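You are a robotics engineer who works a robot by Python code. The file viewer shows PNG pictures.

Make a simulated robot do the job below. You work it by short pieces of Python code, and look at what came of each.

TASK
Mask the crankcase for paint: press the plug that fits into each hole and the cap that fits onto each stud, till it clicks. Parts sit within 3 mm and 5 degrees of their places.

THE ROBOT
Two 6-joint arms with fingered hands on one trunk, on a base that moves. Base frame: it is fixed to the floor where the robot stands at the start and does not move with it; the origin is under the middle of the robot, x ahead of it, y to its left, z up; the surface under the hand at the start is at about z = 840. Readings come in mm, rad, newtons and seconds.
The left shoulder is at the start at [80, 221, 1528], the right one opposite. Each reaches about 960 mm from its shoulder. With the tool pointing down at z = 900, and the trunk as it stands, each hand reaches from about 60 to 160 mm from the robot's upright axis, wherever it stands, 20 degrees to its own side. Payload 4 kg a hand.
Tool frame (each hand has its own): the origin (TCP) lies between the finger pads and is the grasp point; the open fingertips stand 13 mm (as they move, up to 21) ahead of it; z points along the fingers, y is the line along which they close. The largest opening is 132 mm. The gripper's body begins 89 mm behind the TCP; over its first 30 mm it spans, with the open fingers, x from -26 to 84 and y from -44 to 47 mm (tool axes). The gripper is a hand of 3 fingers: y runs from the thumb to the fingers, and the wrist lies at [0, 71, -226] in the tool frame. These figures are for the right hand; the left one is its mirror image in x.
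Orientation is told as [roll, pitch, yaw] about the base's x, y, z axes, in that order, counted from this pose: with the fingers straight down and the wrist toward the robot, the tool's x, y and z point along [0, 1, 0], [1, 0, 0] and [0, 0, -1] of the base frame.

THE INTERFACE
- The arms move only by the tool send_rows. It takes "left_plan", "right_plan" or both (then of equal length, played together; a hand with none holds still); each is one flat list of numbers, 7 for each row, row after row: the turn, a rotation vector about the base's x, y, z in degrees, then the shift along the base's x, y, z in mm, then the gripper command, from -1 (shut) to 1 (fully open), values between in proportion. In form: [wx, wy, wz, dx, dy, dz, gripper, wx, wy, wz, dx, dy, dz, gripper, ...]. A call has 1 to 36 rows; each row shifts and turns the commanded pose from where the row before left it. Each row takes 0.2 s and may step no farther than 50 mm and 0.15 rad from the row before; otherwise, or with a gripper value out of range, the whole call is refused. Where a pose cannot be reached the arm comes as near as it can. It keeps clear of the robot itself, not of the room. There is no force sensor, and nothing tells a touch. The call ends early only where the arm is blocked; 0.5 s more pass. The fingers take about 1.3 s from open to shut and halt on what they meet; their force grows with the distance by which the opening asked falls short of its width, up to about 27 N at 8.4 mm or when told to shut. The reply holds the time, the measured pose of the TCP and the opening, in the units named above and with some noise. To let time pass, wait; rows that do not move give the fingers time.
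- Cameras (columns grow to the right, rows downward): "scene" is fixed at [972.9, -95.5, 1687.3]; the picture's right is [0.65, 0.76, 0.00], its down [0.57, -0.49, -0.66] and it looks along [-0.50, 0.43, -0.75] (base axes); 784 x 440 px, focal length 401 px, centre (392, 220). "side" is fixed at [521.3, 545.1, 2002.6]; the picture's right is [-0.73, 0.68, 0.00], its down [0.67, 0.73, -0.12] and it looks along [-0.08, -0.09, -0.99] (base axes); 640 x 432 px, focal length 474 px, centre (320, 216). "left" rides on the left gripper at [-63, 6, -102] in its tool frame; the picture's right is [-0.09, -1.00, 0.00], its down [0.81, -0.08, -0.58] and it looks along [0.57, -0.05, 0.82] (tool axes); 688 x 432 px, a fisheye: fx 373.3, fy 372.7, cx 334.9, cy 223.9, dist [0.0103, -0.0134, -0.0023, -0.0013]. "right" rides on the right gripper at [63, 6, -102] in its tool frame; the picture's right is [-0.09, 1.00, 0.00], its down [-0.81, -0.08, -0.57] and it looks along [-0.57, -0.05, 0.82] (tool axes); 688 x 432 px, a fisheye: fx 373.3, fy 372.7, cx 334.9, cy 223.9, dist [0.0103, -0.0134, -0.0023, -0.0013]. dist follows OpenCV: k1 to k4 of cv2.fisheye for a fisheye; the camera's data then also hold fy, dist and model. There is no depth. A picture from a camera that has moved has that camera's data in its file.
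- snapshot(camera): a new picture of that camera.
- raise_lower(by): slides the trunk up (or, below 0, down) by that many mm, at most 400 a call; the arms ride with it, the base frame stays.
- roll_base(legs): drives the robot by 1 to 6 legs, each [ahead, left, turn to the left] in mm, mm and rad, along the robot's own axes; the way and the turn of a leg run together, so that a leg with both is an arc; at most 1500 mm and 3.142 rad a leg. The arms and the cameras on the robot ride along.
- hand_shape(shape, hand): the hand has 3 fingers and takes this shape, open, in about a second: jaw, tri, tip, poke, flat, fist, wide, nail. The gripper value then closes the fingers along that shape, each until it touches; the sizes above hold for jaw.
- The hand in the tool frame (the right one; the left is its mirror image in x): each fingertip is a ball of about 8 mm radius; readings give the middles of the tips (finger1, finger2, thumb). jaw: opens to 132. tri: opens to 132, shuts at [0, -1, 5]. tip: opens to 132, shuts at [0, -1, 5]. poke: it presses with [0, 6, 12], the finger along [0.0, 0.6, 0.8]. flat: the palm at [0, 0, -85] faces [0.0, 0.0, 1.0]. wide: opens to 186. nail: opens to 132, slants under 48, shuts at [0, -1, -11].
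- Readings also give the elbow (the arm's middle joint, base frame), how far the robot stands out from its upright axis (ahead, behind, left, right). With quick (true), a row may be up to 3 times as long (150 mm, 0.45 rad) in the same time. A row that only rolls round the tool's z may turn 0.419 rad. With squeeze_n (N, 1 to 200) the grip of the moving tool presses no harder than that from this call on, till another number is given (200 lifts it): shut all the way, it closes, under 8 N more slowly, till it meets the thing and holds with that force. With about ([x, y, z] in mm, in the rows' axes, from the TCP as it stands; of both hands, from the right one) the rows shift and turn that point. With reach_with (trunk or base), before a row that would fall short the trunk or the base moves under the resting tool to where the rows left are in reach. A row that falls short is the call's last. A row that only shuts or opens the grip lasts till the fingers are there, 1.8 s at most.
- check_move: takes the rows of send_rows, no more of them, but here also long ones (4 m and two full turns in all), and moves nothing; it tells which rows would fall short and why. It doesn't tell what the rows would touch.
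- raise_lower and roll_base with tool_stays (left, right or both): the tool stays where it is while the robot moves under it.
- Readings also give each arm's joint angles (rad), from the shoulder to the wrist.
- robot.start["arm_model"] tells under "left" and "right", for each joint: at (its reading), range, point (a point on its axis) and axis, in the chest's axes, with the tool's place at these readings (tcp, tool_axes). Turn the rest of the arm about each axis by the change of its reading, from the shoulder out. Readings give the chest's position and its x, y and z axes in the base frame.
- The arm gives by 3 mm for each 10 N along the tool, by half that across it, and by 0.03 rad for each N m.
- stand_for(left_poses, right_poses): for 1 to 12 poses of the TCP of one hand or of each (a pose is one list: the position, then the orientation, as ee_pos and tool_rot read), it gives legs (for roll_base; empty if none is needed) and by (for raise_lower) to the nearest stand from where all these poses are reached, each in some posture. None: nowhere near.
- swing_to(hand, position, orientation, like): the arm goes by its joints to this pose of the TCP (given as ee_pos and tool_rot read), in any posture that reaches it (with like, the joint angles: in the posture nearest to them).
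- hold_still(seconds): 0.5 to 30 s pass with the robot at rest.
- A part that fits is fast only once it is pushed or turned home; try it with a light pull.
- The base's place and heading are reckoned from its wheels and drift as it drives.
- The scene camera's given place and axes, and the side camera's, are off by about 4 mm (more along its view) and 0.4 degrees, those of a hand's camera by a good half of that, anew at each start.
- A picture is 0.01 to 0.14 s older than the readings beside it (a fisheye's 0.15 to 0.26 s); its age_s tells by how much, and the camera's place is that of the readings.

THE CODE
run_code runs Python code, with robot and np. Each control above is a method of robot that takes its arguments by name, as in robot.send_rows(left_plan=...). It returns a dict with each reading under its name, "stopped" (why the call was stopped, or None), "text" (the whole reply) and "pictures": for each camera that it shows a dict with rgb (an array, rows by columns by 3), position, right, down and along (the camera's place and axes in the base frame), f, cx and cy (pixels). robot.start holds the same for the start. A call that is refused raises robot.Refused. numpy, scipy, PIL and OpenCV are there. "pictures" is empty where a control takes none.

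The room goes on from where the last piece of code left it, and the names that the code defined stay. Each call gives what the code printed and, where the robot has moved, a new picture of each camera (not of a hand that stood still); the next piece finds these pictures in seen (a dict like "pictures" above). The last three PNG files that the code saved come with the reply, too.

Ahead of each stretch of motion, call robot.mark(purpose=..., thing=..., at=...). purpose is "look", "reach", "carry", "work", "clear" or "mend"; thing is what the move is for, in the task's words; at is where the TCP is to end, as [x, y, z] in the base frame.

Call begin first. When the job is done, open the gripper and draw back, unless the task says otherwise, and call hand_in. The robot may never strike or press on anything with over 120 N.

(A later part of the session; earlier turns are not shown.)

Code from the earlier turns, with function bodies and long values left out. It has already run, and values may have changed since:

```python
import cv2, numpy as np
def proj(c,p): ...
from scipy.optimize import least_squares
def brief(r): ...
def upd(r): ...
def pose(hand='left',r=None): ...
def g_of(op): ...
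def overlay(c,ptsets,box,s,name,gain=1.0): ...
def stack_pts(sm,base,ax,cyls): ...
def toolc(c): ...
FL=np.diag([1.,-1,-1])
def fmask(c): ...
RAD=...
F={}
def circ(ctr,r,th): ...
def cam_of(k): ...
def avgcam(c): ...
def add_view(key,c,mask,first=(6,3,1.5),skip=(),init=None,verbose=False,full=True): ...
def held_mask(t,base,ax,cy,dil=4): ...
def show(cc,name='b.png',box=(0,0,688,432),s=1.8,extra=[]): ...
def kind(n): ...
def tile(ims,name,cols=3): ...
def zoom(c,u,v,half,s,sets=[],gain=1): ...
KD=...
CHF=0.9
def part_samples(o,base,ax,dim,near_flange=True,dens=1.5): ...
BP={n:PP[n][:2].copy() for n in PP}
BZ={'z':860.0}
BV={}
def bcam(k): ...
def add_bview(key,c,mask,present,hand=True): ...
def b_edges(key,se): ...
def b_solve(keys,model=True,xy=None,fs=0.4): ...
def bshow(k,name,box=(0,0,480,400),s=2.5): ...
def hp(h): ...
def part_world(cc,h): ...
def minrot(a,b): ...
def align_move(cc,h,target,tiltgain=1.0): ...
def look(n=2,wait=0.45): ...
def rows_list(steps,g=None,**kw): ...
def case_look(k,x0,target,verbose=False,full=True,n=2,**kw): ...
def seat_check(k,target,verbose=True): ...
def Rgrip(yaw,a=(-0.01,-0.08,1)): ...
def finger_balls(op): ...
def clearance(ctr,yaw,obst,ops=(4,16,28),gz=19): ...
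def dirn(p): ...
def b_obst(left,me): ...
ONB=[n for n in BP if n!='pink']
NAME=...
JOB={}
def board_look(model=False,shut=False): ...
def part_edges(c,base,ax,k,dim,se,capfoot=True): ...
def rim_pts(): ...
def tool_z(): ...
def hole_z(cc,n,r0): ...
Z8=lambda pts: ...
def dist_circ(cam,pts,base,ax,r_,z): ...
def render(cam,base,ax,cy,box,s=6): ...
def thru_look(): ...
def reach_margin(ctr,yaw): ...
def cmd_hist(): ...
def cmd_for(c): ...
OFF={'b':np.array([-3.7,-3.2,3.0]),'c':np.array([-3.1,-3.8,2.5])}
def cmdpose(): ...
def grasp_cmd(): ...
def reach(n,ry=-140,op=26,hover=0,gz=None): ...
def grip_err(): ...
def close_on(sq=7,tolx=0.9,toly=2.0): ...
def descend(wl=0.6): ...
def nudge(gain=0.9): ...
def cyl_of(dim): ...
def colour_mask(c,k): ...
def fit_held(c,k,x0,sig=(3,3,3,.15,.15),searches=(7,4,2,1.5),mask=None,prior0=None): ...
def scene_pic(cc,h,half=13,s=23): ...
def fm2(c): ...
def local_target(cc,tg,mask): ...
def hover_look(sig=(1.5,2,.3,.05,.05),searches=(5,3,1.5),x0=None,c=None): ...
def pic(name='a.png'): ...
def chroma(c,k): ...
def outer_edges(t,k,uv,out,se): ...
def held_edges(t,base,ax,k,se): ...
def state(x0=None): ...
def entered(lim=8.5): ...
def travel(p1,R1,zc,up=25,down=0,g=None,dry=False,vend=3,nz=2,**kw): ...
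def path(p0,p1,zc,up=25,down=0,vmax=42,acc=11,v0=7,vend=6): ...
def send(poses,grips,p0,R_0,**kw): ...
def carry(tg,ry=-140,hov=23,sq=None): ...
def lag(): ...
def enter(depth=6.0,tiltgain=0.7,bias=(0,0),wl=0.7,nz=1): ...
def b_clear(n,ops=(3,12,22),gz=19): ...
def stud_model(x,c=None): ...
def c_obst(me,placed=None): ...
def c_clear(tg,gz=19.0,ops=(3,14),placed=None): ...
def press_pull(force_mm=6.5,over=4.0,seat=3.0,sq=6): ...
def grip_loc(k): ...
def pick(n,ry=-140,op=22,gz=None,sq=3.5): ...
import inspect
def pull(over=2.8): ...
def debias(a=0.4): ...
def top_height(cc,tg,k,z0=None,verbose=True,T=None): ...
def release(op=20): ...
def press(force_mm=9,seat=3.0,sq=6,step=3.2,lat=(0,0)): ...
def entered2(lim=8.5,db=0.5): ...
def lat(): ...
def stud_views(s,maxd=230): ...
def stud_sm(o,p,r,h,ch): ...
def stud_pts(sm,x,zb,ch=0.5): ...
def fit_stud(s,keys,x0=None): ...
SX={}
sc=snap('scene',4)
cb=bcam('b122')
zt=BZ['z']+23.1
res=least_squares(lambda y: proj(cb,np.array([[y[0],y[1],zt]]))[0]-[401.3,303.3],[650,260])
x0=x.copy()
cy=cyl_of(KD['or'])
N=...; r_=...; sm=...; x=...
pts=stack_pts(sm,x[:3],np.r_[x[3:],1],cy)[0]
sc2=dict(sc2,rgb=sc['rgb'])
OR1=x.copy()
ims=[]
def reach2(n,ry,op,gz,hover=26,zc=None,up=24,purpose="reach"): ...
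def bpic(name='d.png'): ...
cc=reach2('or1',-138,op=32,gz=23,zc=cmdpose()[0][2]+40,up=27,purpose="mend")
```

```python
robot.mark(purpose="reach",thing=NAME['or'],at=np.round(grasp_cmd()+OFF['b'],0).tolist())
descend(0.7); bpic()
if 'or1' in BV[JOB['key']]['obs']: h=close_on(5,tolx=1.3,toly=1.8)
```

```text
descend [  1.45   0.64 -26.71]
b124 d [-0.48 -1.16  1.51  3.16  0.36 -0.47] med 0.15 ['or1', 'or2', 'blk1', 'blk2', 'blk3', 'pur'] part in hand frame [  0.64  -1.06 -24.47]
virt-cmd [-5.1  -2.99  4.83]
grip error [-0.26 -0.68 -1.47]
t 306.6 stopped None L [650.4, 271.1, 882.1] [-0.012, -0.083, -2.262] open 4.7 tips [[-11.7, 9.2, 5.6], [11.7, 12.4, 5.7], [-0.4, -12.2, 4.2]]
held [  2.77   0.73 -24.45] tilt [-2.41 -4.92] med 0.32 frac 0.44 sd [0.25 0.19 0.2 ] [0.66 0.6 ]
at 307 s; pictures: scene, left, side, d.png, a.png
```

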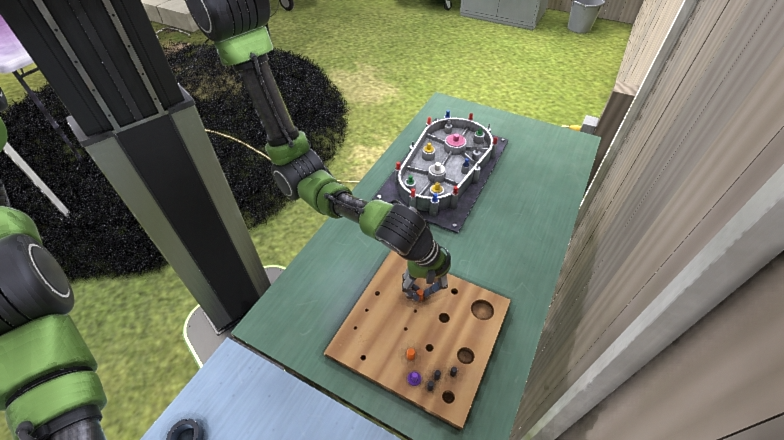

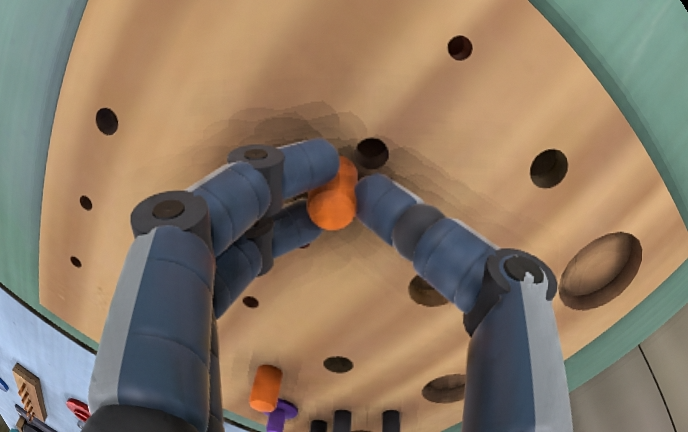

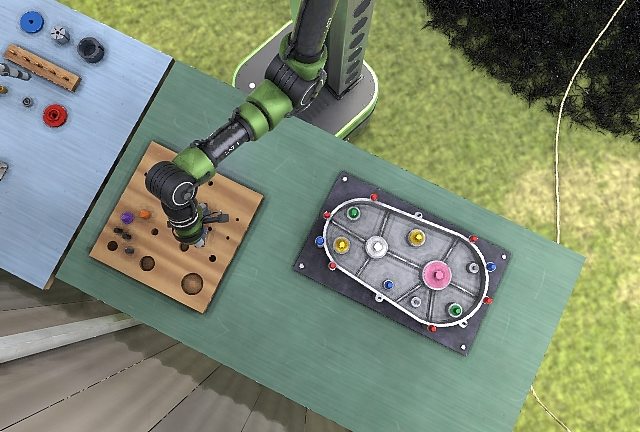

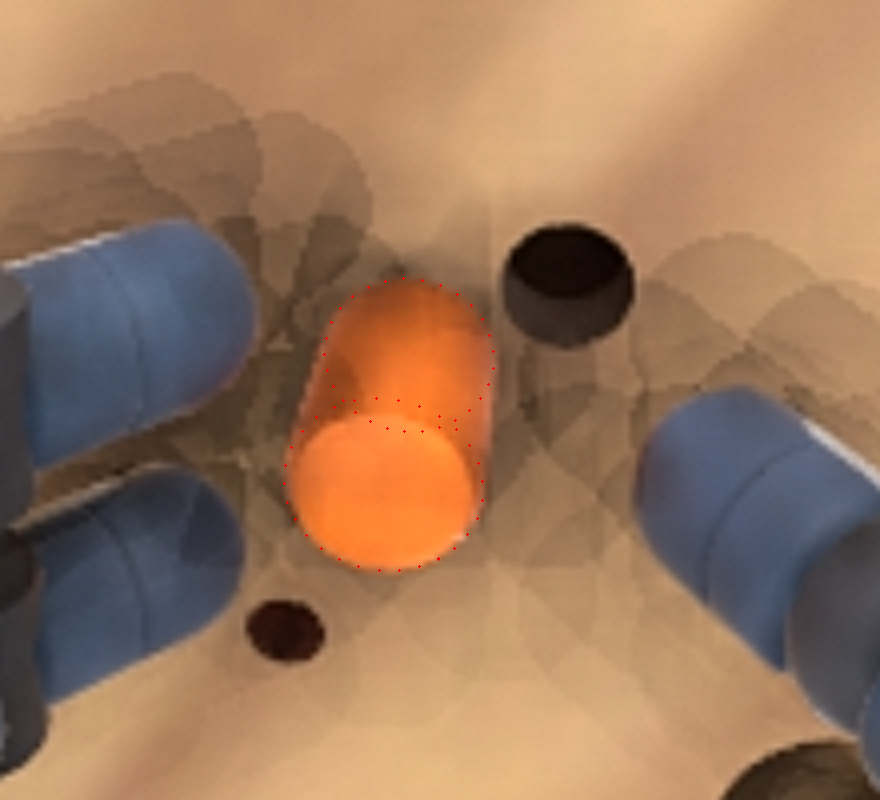

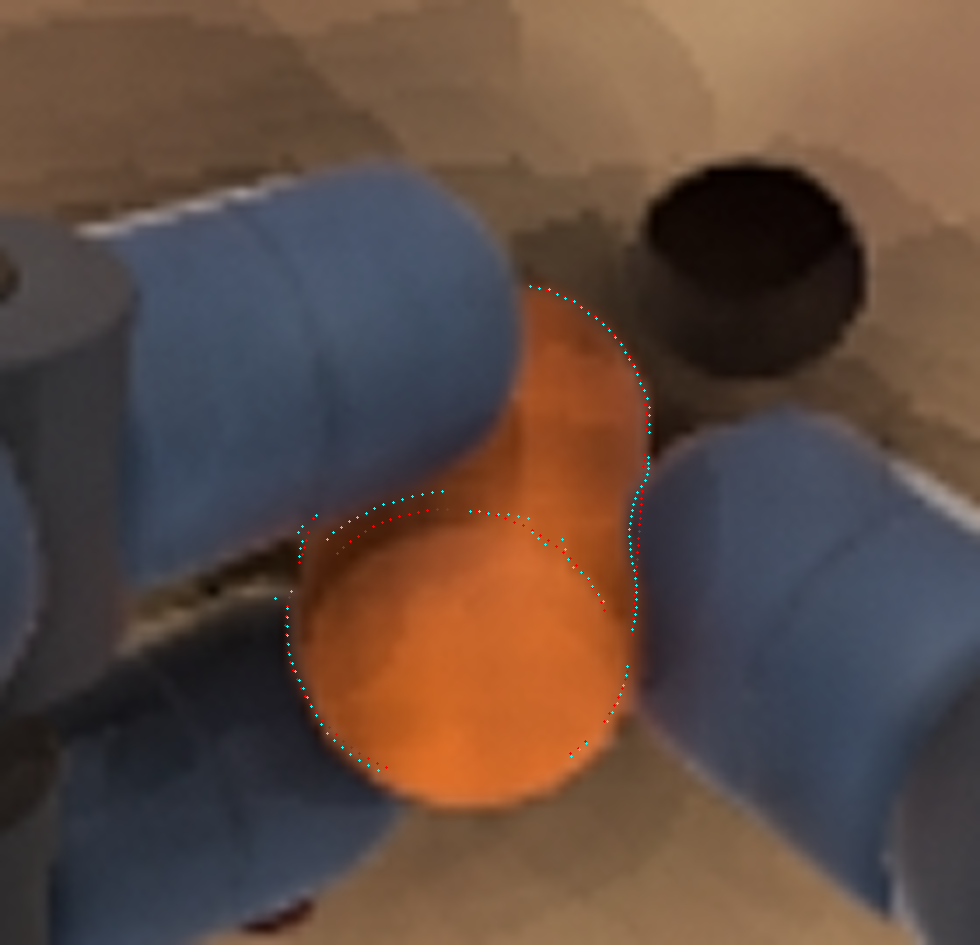

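```python
c=look(3,0)
x0=JOB['h0']['x'].copy()
for xs,sg in ((x0+[0,0,0,0.05,0],(3,3,0.3,.1,.1)),(x0+[0,0,1.0,0.03,0],(3,3,2,.1,.1))):
    h=fit_held(c,'or',xs,sig=sg,searches=(7,4,2,1.5)); hp(h)
    print(JOB['x_pick'])
overlay(h['t'],[h['pts'],h['m']],(265,115,405,250),7,'a.png')
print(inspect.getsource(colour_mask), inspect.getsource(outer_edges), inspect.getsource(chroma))
```

```text
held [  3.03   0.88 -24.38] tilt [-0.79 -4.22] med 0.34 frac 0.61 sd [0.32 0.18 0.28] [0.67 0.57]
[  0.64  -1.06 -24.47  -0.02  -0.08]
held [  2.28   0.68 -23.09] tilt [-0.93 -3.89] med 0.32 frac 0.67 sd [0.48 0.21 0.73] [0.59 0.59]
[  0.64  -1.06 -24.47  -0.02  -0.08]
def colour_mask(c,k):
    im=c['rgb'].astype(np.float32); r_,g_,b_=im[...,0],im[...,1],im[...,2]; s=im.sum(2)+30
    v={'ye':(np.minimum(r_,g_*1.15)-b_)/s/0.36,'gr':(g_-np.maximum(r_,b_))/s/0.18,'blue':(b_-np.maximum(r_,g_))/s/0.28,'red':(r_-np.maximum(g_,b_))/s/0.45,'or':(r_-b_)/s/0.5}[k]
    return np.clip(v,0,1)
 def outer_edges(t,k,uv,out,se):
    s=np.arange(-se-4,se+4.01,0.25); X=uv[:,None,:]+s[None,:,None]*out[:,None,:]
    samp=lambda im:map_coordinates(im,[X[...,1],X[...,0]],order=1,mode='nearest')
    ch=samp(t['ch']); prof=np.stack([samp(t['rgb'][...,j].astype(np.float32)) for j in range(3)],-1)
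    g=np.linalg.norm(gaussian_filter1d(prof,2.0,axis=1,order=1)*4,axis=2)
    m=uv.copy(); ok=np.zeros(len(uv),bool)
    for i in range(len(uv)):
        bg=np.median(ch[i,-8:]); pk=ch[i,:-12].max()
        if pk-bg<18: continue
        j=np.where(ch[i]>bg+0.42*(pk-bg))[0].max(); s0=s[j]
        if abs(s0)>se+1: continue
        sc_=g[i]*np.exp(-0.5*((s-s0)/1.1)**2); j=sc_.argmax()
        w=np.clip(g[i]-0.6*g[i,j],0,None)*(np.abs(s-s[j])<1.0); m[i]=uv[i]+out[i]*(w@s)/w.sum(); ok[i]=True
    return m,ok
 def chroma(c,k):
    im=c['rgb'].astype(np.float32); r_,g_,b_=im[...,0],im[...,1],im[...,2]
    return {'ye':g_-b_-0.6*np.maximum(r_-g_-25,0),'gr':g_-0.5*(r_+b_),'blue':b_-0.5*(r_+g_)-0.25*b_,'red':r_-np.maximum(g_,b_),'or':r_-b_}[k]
at 307 s; pictures: a.png
```

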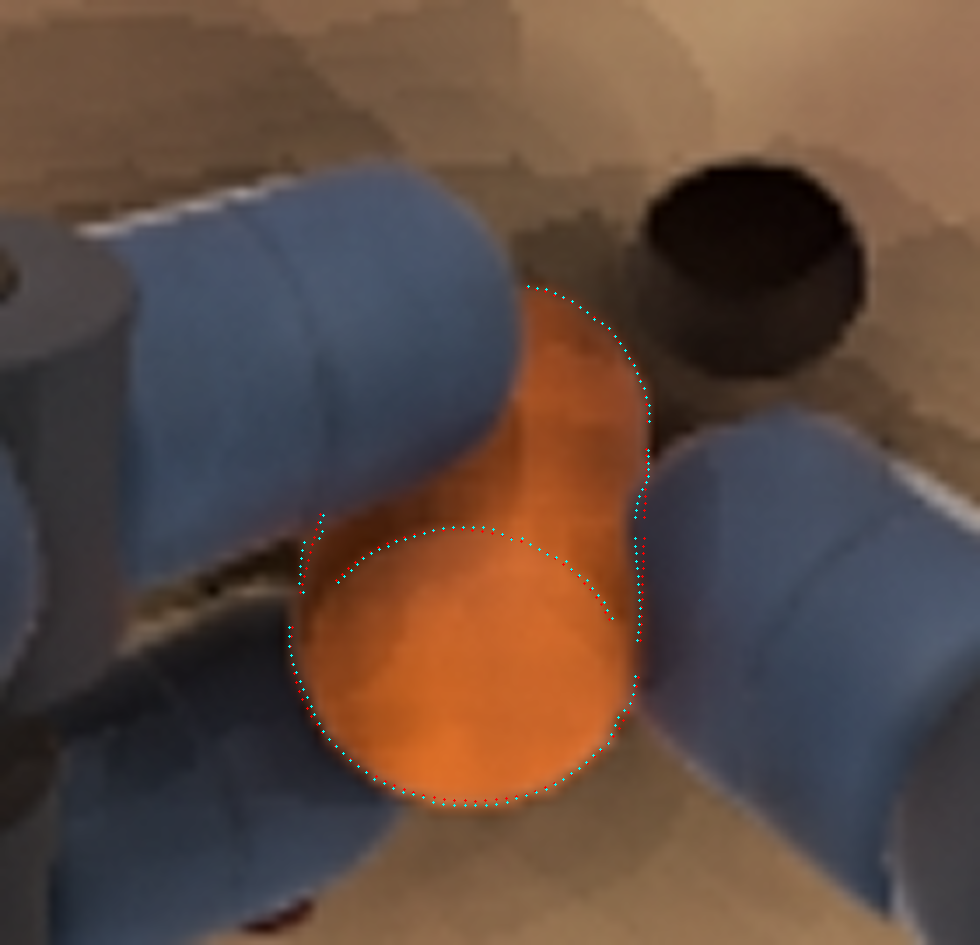

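```python
h=fit_held(c,'or',[2.65,0.78,-23.75,-0.015,-0.07],sig=(3,3,0.25,.1,.1),searches=(4,2,1.5)); hp(h); JOB['h0']=h
carry('Se',-150,hov=31.5)
cc,h=hover_look(sig=(2,2,.4,.06,.06),searches=(7,4,2,1.5))
def cpic(name='d.png'):
    cc=cam_of(JOB['ck']); h=JOB['h']; tg=JOB['tg']; x=np.r_[JOB['T'][:2],SX[tg][2:]]
    sp,_=stud_pts(stud_sm(cc['position'],JOB['T'],x[2],x[3],.5),x,JOB['T'][2])
    i2=overlay(cc,[np.vstack([circ(JOB['T'],RAD[tg][1],np.linspace(0,6.28,50)),sp]),proj(h['t'],h['pts'])],(275,110,395,235),5,None,1.2)
    tile([i2,scene_pic(cc,h,half=15,s=20)],name,2)
cpic()
```

```text
held [  2.63   0.76 -23.72] tilt [-0.83 -4.02] med 0.33 frac 0.64 sd [0.28 0.18 0.24] [0.62 0.57]
rows 24 reading-cmd [-3.32 -0.94  0.81] None
t 312.2 stopped None L [404.3, 746.6, 941.8] [-0.012, -0.082, -1.463] open 3.9 tips [[-11.7, 9.2, 5.6], [11.7, 12.4, 5.7], [-0.4, -12.2, 4.2]]
held [  2.42   0.75 -23.66] tilt [-0.77 -4.12] med 0.26 frac 0.66 sd [0.32 0.21 0.35] [0.6  0.62]
v125 n 5 d [ 0.17 -2.3   0.77  2.55  1.53 -0.6 ] zg [899.91 892.18 888.02]
virt-cmd [-3.66 -4.16  1.96] local target [-0.39  0.17  0.  ] 84 part-target [ 0.08 -0.08 31.43] lean [0.04 0.32] ['Hwhite', 'Hy2', 'Hg1', 'Sa', 'Se']
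at 312 s; pictures: scene, left, side, d.png
```

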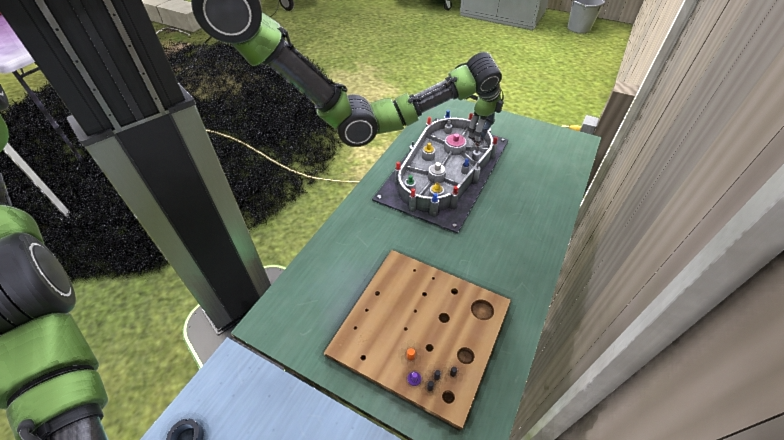

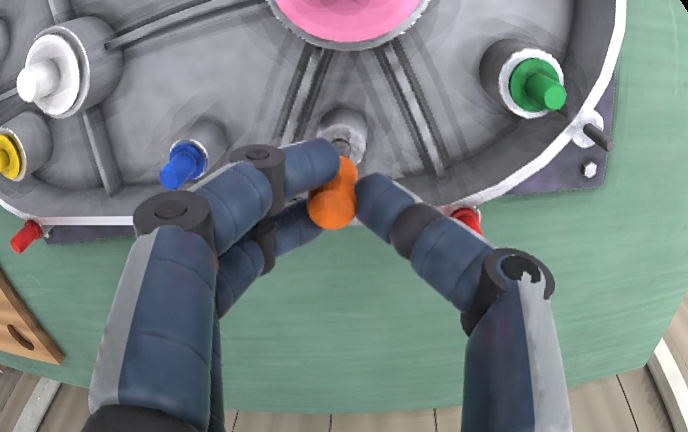

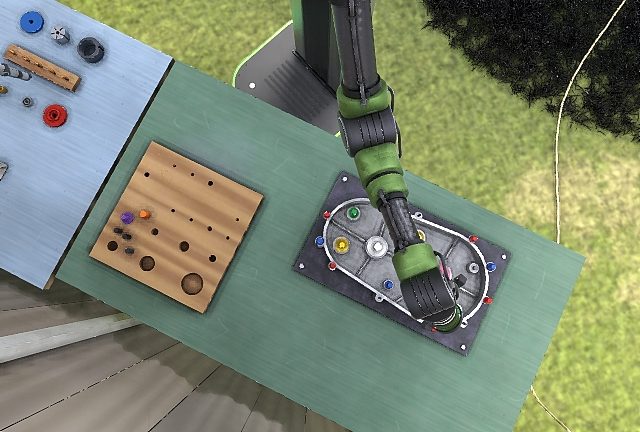

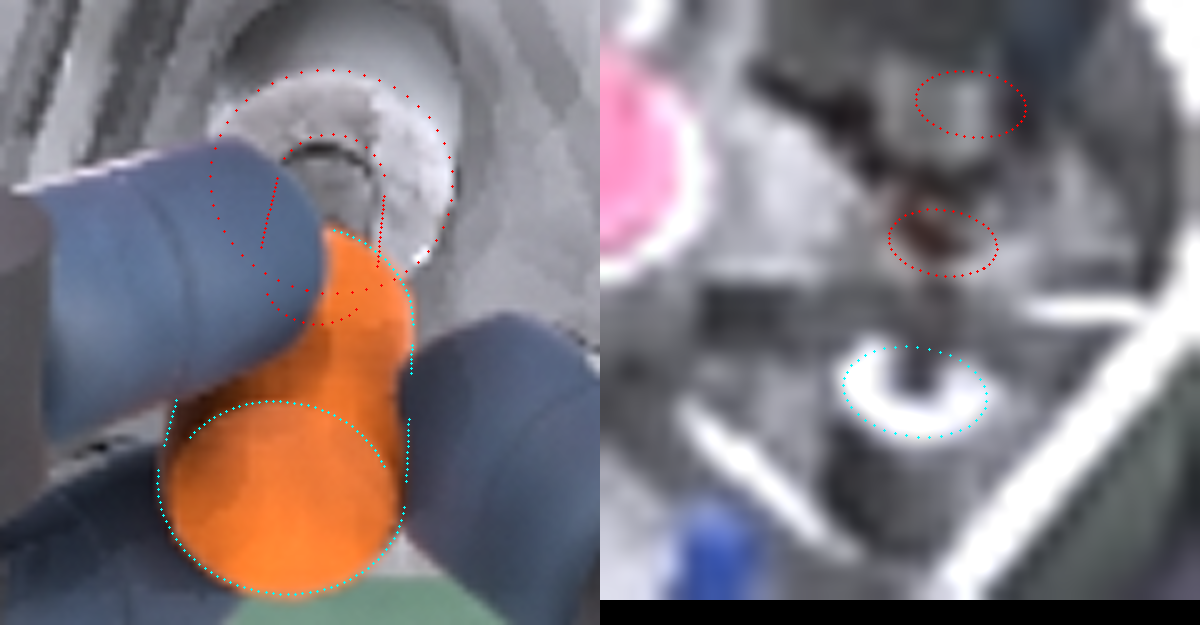

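```python
robot.mark(purpose="carry",thing=NAME['or'],at=np.round(pose()[0]-[0,0,28],0).tolist())
enter(depth=16.5,tiltgain=0.5,wl=0.8)
cc,h=hover_look(sig=(2,2,1.0,.06,.06),searches=(7,4,2,1.5),x0=JOB['h']['x']); cpic()
```

```text
enter [ -0.1    0.13 -14.93] [ 0. -0.  0.]
lag 2.45 None open 3.9 [[-11.7, 9.2, 5.6], [11.7, 12.4, 5.7], [-0.4, -12.2, 4.2]]
held [  2.89   0.78 -23.51] tilt [-2.6  -4.35] med 0.29 frac 0.63 sd [0.44 0.22 0.62] [0.6  0.64]
v126 n 4 d [ 0.49 -1.58  0.04  3.    1.28 -1.2 ] zg [899.92 892.19 888.04]
virt-cmd [-3.73 -4.9   4.35] local target [-0.3   0.22  0.  ] 44 part-target [ 0.3  -0.62 19.02] lean [-1.75 -0.25] ['Hwhite', 'Hg1', 'Sa', 'Se']
at 314 s; pictures: scene, left, side, d.png
```

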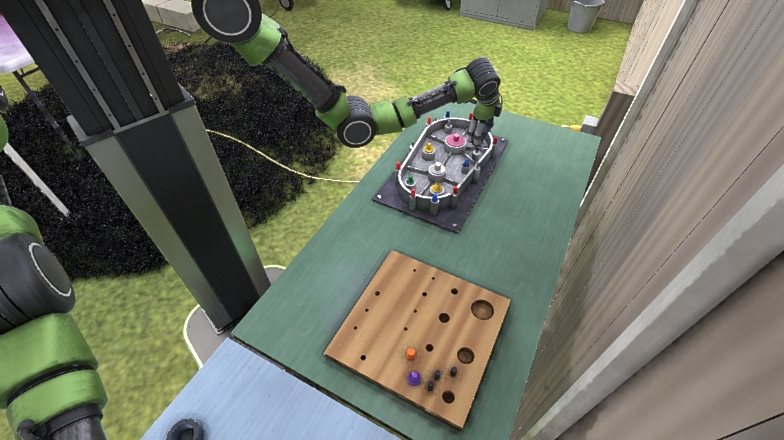

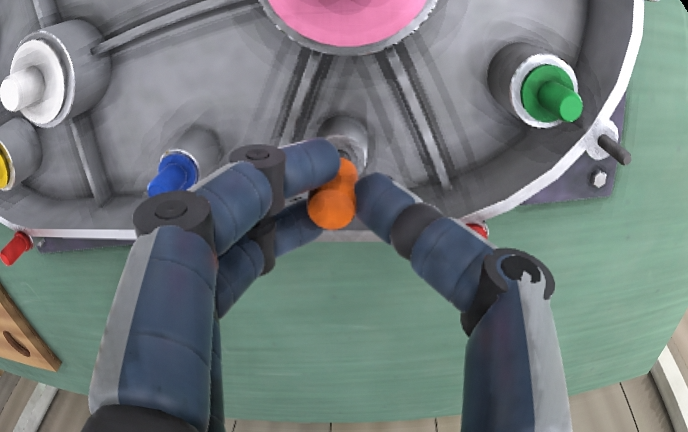

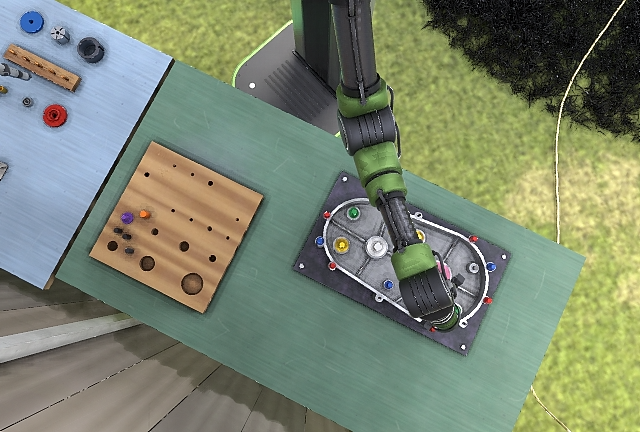

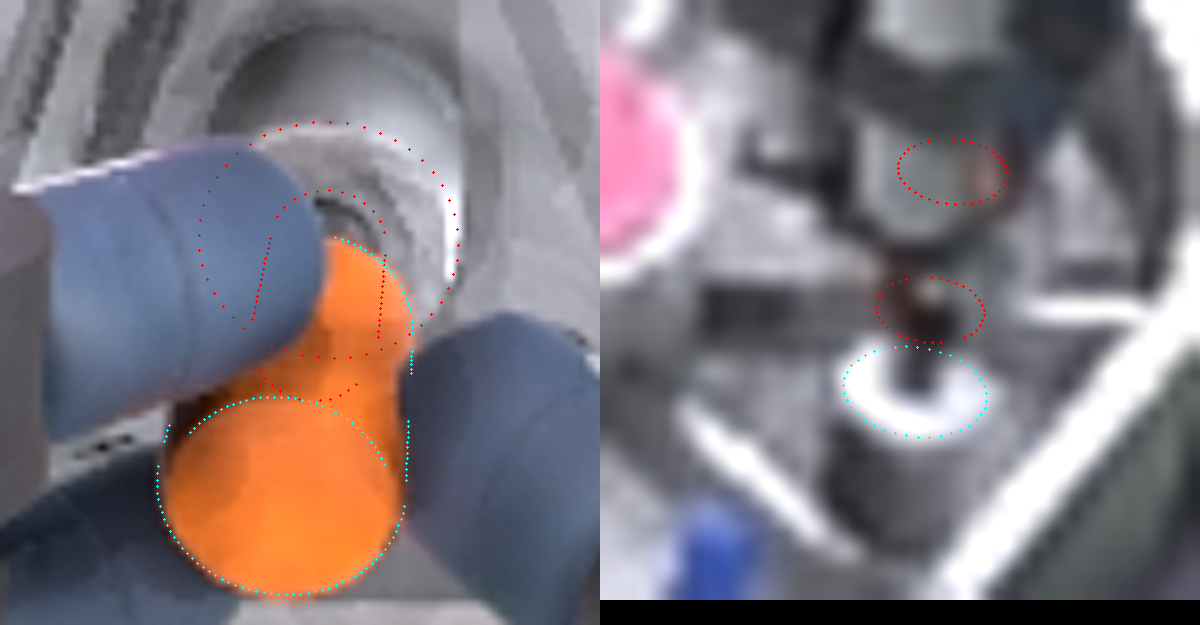

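```python
robot.mark(purpose="work",thing=NAME['or'],at=np.round(pose()[0]-[0,0,16],0).tolist())
r=rows_list([[0.5,0.4,-2.5],[0,0,-4],[0,0,-4],[0,0,-3],[0,0,-1.7],[0,0,0]],squeeze_n=9); brief(r)
cc,h=hover_look(sig=(2,2,1.5,.06,.06),searches=(7,4,2,1.5),x0=JOB['h']['x']); cpic()
```

```text
t 315.2 stopped None L [405.5, 745.5, 914.7] [-0.012, -0.082, -1.464] open 4.7 tips [[-11.7, 9.2, 5.6], [11.9, 11.8, 5.4], [0.2, -10.1, 4.6]]
held [  3.17   0.28 -22.91] tilt [-3.2  -4.17] med 0.26 frac 0.65 sd [0.5  0.24 0.66] [0.68 0.68]
v127 n 3 d [-0.29 -1.36  0.81  1.71  2.09 -1.04] zg [899.92 892.19 888.04]
virt-cmd [-3.48 -3.85  3.72] local target [0. 0. 0.] 0 part-target [1.04 0.62 3.83] lean [-2.27  0.1 ] ['Hwhite', 'Hg1', 'Sa']
at 315 s; pictures: scene, left, side, d.png
```

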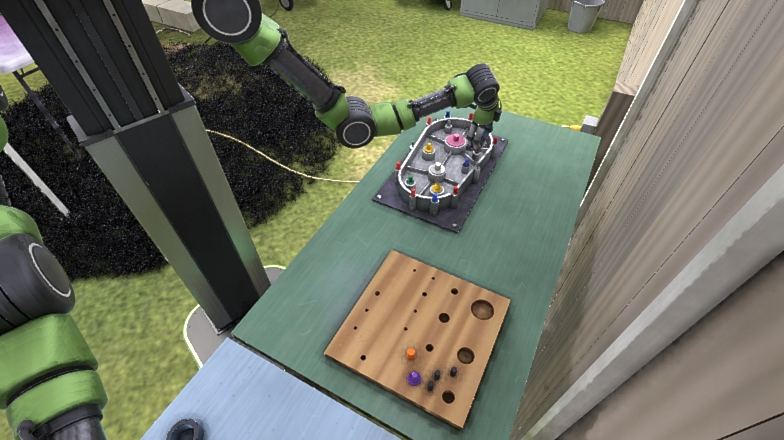

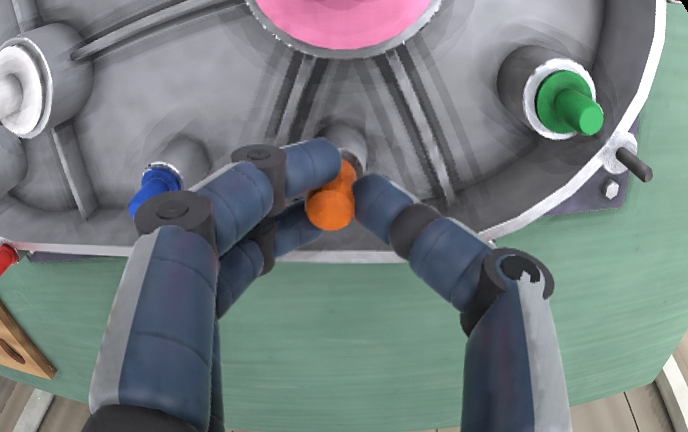

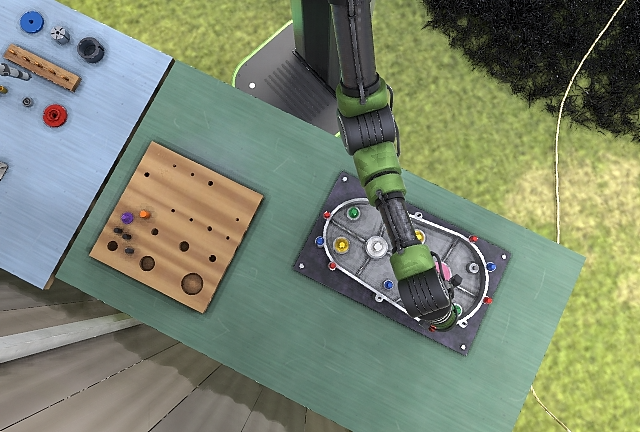

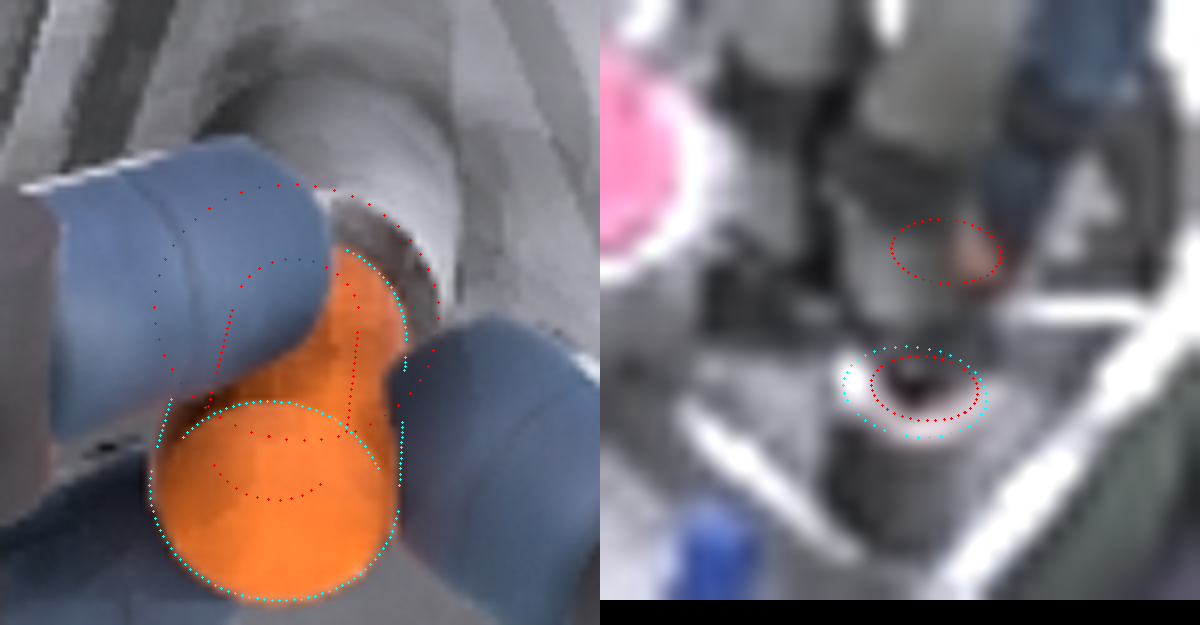

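```python
press(9,seat=2.0,sq=10)
h_=fit_held(JOB['cb'],'or',JOB['h']['x'],sig=(2,2,1.5,.06,.06),searches=(7,4,2,1.5)); hp(h_)
tile([zoom(c_,335,185,50,6,gain=1.3) for c_ in (JOB['c0'],JOB['cb'])],'c.png',2)
```

```text
v128 n 2 d [ 0.29 -1.77  0.6   1.85  1.48 -1.77] zg [899.92 892.19 888.04]
PRESS to go was 1.8, hand moved [-0.23 -0.91 -4.18] lag 6.6 None 5.4 [[-11.9, 7.1, 4.8], [11.9, 11.8, 5.4], [0.4, -10.9, 3.1]]
held [  2.99   0.27 -21.48] tilt [-1.45 -4.85] med 0.26 frac 0.60 sd [0.59 0.25 0.68] [0.81 0.72]
at 316 s; pictures: scene, left, side, c.png
```

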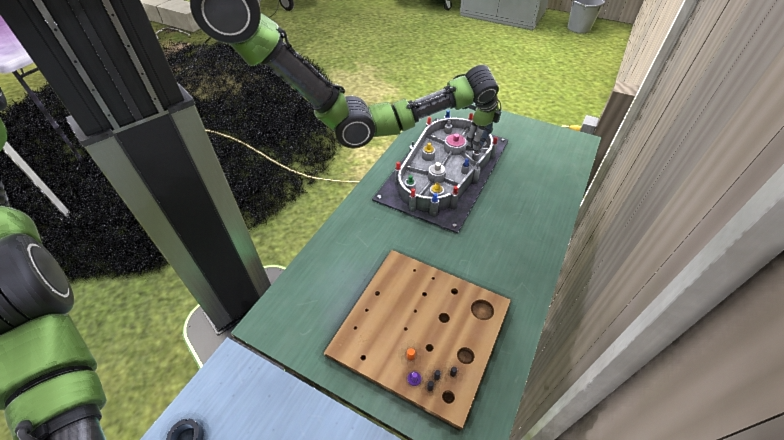

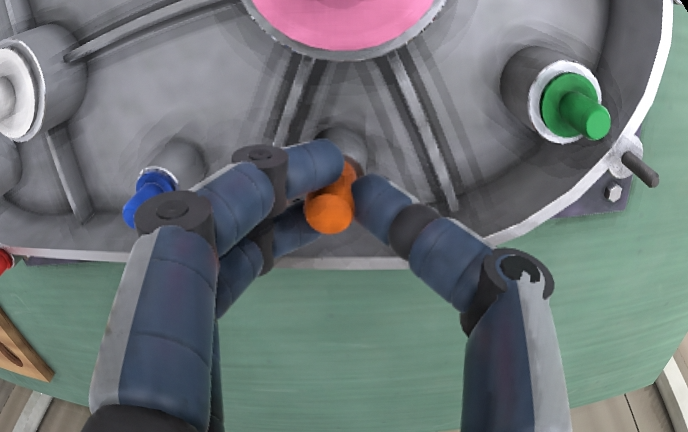

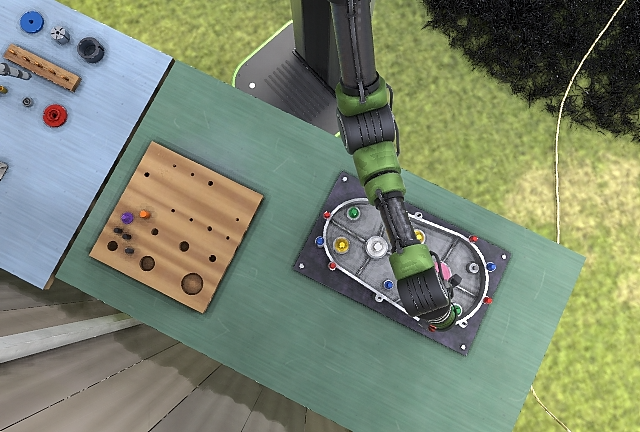

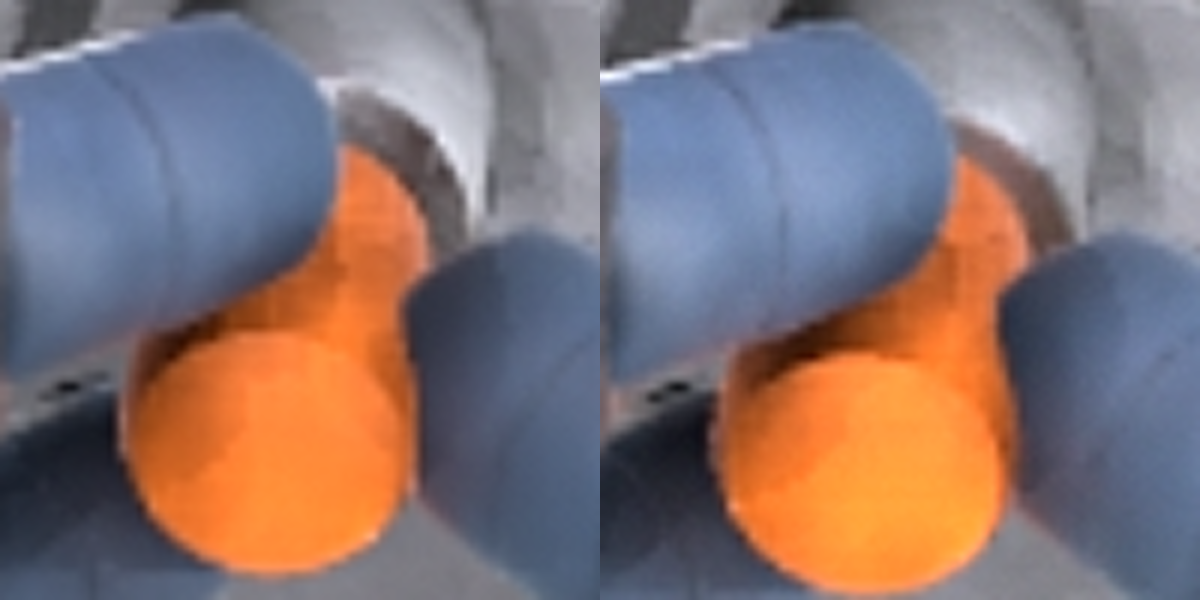

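```python
pull(3.0)
```

```text
v129 n 3 d [ 0.7  -1.39 -0.36  1.94  1.15 -0.65] zg [899.92 892.19 888.04]
PULL hand moved [0.22 0.6  1.12] by reading 2.3 lag -1.9 None [[-11.9, 7.1, 4.8], [11.9, 11.8, 5.4], [0.0, -11.1, 3.8]]
HELD
at 318 s; pictures: scene, side, c.png
```

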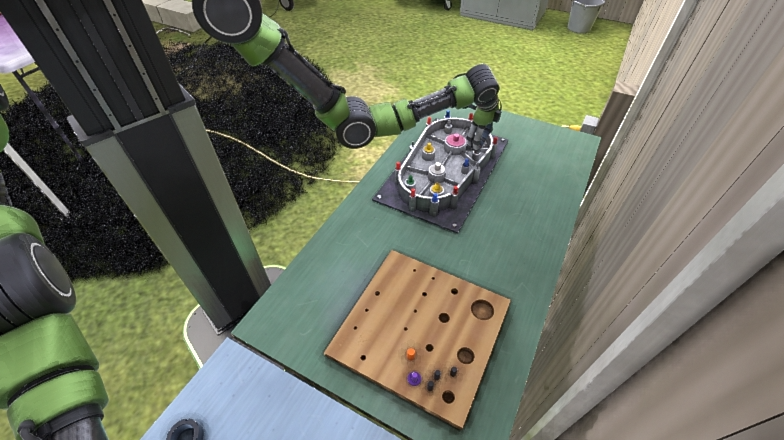

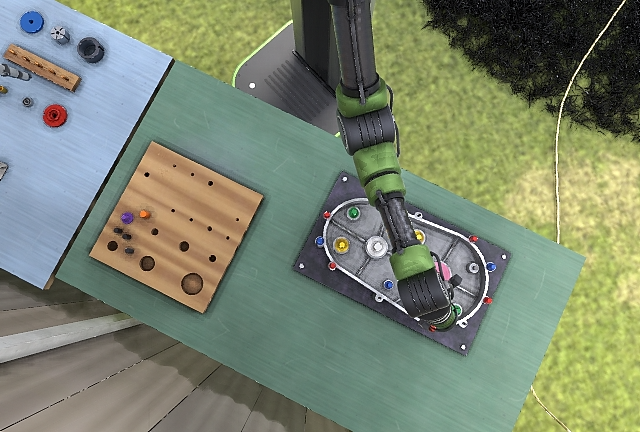

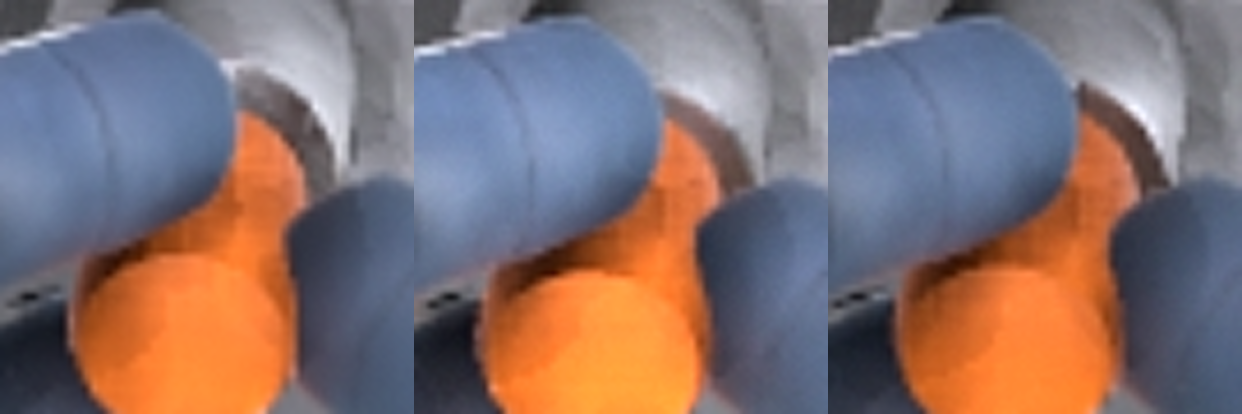

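```python
release(20)
```

```text
v130 n 3 d [ 0.56 -2.1  -0.65  1.71  1.51 -1.38] zg [899.91 892.18 888.02]
seated or Se offset [-1.41  0.18  3.62] lean [ 1.74 -0.09] med 0.19 105 106
sprang up by reading 2.3, by picture 1.9 open 21.0
Se or top 24.59 side -0.09 n 40 med 0.30 dist 144
at 319 s; pictures: scene, left, side, b.png
```

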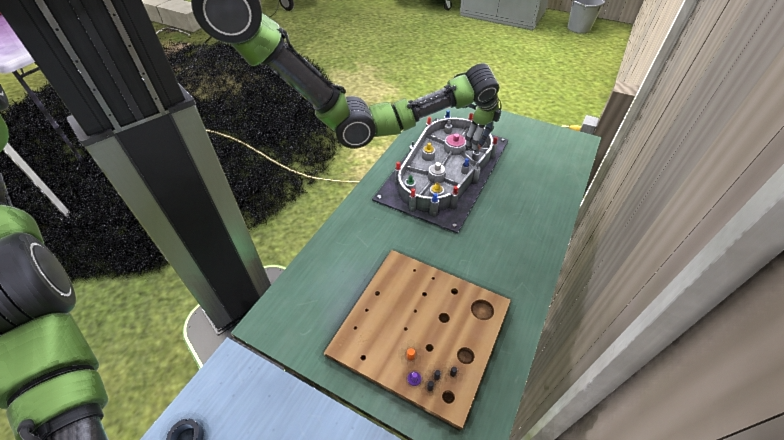

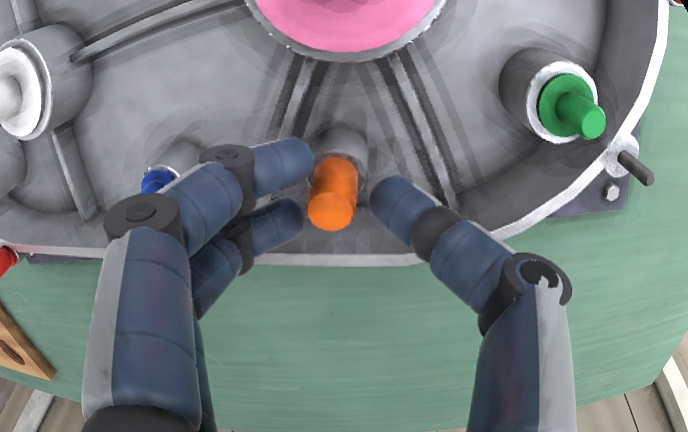

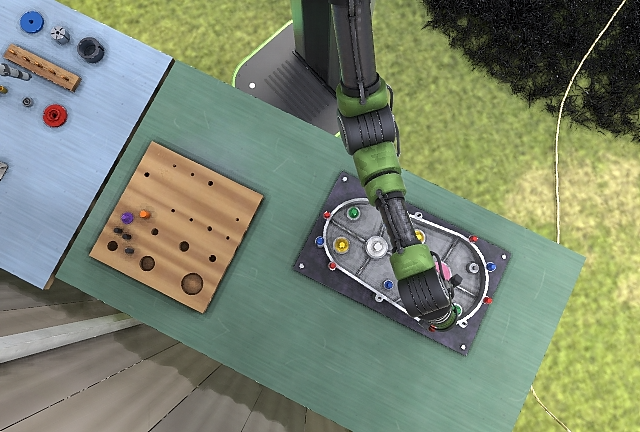

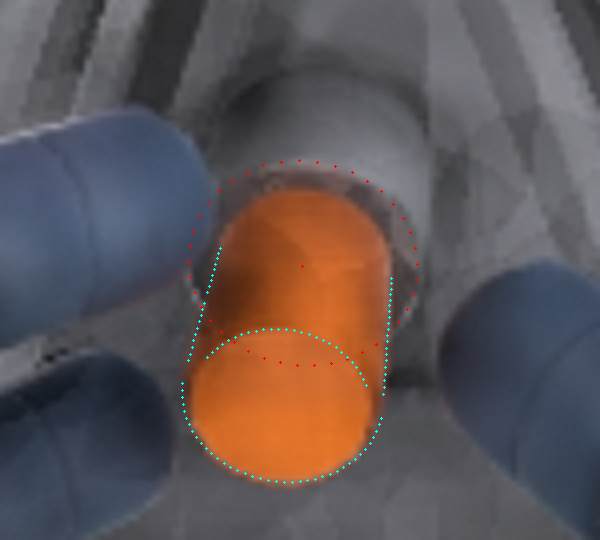

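```python
def clearance2(ctr,yaw,obst,ops,loc,a=(-0.01,-0.08,1)):
    R=Rgrip(yaw,a); p=np.array(ctr)-R@FL@np.array(loc); best=(99,None,None)
    Bl=np.vstack([finger_balls(o) for o in ops]); W=p+Bl[:,:3]@R.T
    for nm,x,y,r_,top in obst:
        dr=np.maximum(np.hypot(W[:,0]-x,W[:,1]-y)-r_,0); dz=np.maximum(W[:,2]-top,0); d=(np.hypot(dr,dz)-Bl[:,3])
        if d.min()<best[0]: best=(round(float(d.min()),1),nm,np.round(Bl[d.argmin(),:3]).tolist())
    return best
for gz in (22,24,26):
    for op in (5,13):
        print(gz,op,[(ry,)+clearance2(F['Sd']+[0,0,2.8],dirn(F['Sd'])+ry,c_obst('Sd'),(op,),[2,0.7,-gz]) for ry in (-168,-165,-160)])
print([(ry,)+clearance2([*BP['or2'],BZ['z']],dirn(BP['or2'])+ry,b_obst(ONB,'or2'),(5,18,30),[1,0,-25]) for ry in (-150,-140,-130,-120)])
```

```text
22 5 [(-168, 5.2, 'rim', [1.0, -16.0, 4.0]), (-165, 4.7, 'rim', [1.0, -16.0, 4.0]), (-160, 4.0, 'rim', [1.0, -16.0, 4.0])]
22 13 [(-168, 3.1, 'rim', [1.0, -20.0, 4.0]), (-165, 2.4, 'rim', [1.0, -20.0, 4.0]), (-160, 1.5, 'rim', [1.0, -20.0, 4.0])]
24 5 [(-168, 6.4, 'rim', [1.0, -16.0, 4.0]), (-165, 5.9, 'rim', [1.0, -16.0, 4.0]), (-160, 5.3, 'rim', [1.0, -16.0, 4.0])]
24 13 [(-168, 4.4, 'rim', [1.0, -20.0, 4.0]), (-165, 3.8, 'rim', [1.0, -20.0, 4.0]), (-160, 3.1, 'rim', [1.0, -20.0, 4.0])]
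26 5 [(-168, 7.7, 'rim', [1.0, -16.0, 4.0]), (-165, 7.3, 'rim', [1.0, -16.0, 4.0]), (-160, 6.4, 'L1', [1.0, -24.0, -4.0])]
26 13 [(-168, 5.6, 'rim', [1.0, -16.0, 8.0]), (-165, 5.1, 'rim', [1.0, -16.0, 8.0]), (-160, 4.4, 'rim', [1.0, -16.0, 8.0])]
[(-150, 13.7, 'blk2', [1.0, -46.0, -15.0]), (-140, 20.0, 'blk2', [1.0, -46.0, -15.0]), (-130, 25.5, 'pur', [13.0, 10.0, 9.0]), (-120, 23.2, 'pur', [13.0, 10.0, 9.0])]
at 319 s; pictures: none, as the robot has not moved
```

```python
def grip_loc(k):
    yb={'or':-0.9,'blk':-1.8}.get(k,-1.8); gz={'or':22.5,'blk':22.5}.get(k,19.5)
    return np.array([1.3,yb+0.08*(gz-9),-gz])
cc=reach2('or2',-138,op=30,gz=23.5,up=30); bpic()
if 'or2' in BV[JOB['key']]['obs']:
    descend(0.7); bpic()
    if 'or2' in BV[JOB['key']]['obs']: h=close_on(5,tolx=1.4,toly=1.9)
```

```text
rows 26 reading-cmd [-4.31 -3.47  2.48] None
b131 d [-0.63 -1.48  1.36  2.89 -1.31 -1.58] med 0.19 ['or2', 'blk1', 'blk3', 'pur'] part in hand frame [  1.24   3.85 -50.68]
virt-cmd [-5.19 -4.46  4.08]
over the grasp by [-0.59 -1.46 27.38]
descend [  0.45   0.89 -26.96]
b132 d [-0.44 -1.28  1.31  4.11 -0.52 -1.02] med 0.25 ['or2', 'blk3', 'pur'] part in hand frame [  1.51   0.07 -23.56]
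virt-cmd [-4.84 -3.96  3.72]
grip error [ 0.21 -0.19 -0.06]
t 327.8 stopped None L [742.0, 160.1, 881.8] [-0.014, -0.088, -2.467] open 7.5 tips [[-11.8, 7.3, 5.6], [12.2, 16.0, 4.7], [0.1, -13.9, 4.2]]
held [  2.65   0.47 -23.54] tilt [ 1.15 -4.13] med 0.23 frac 0.69 sd [0.26 0.17 0.19] [0.6  0.52]
at 328 s; pictures: scene, left, side, d.png, a.png
```

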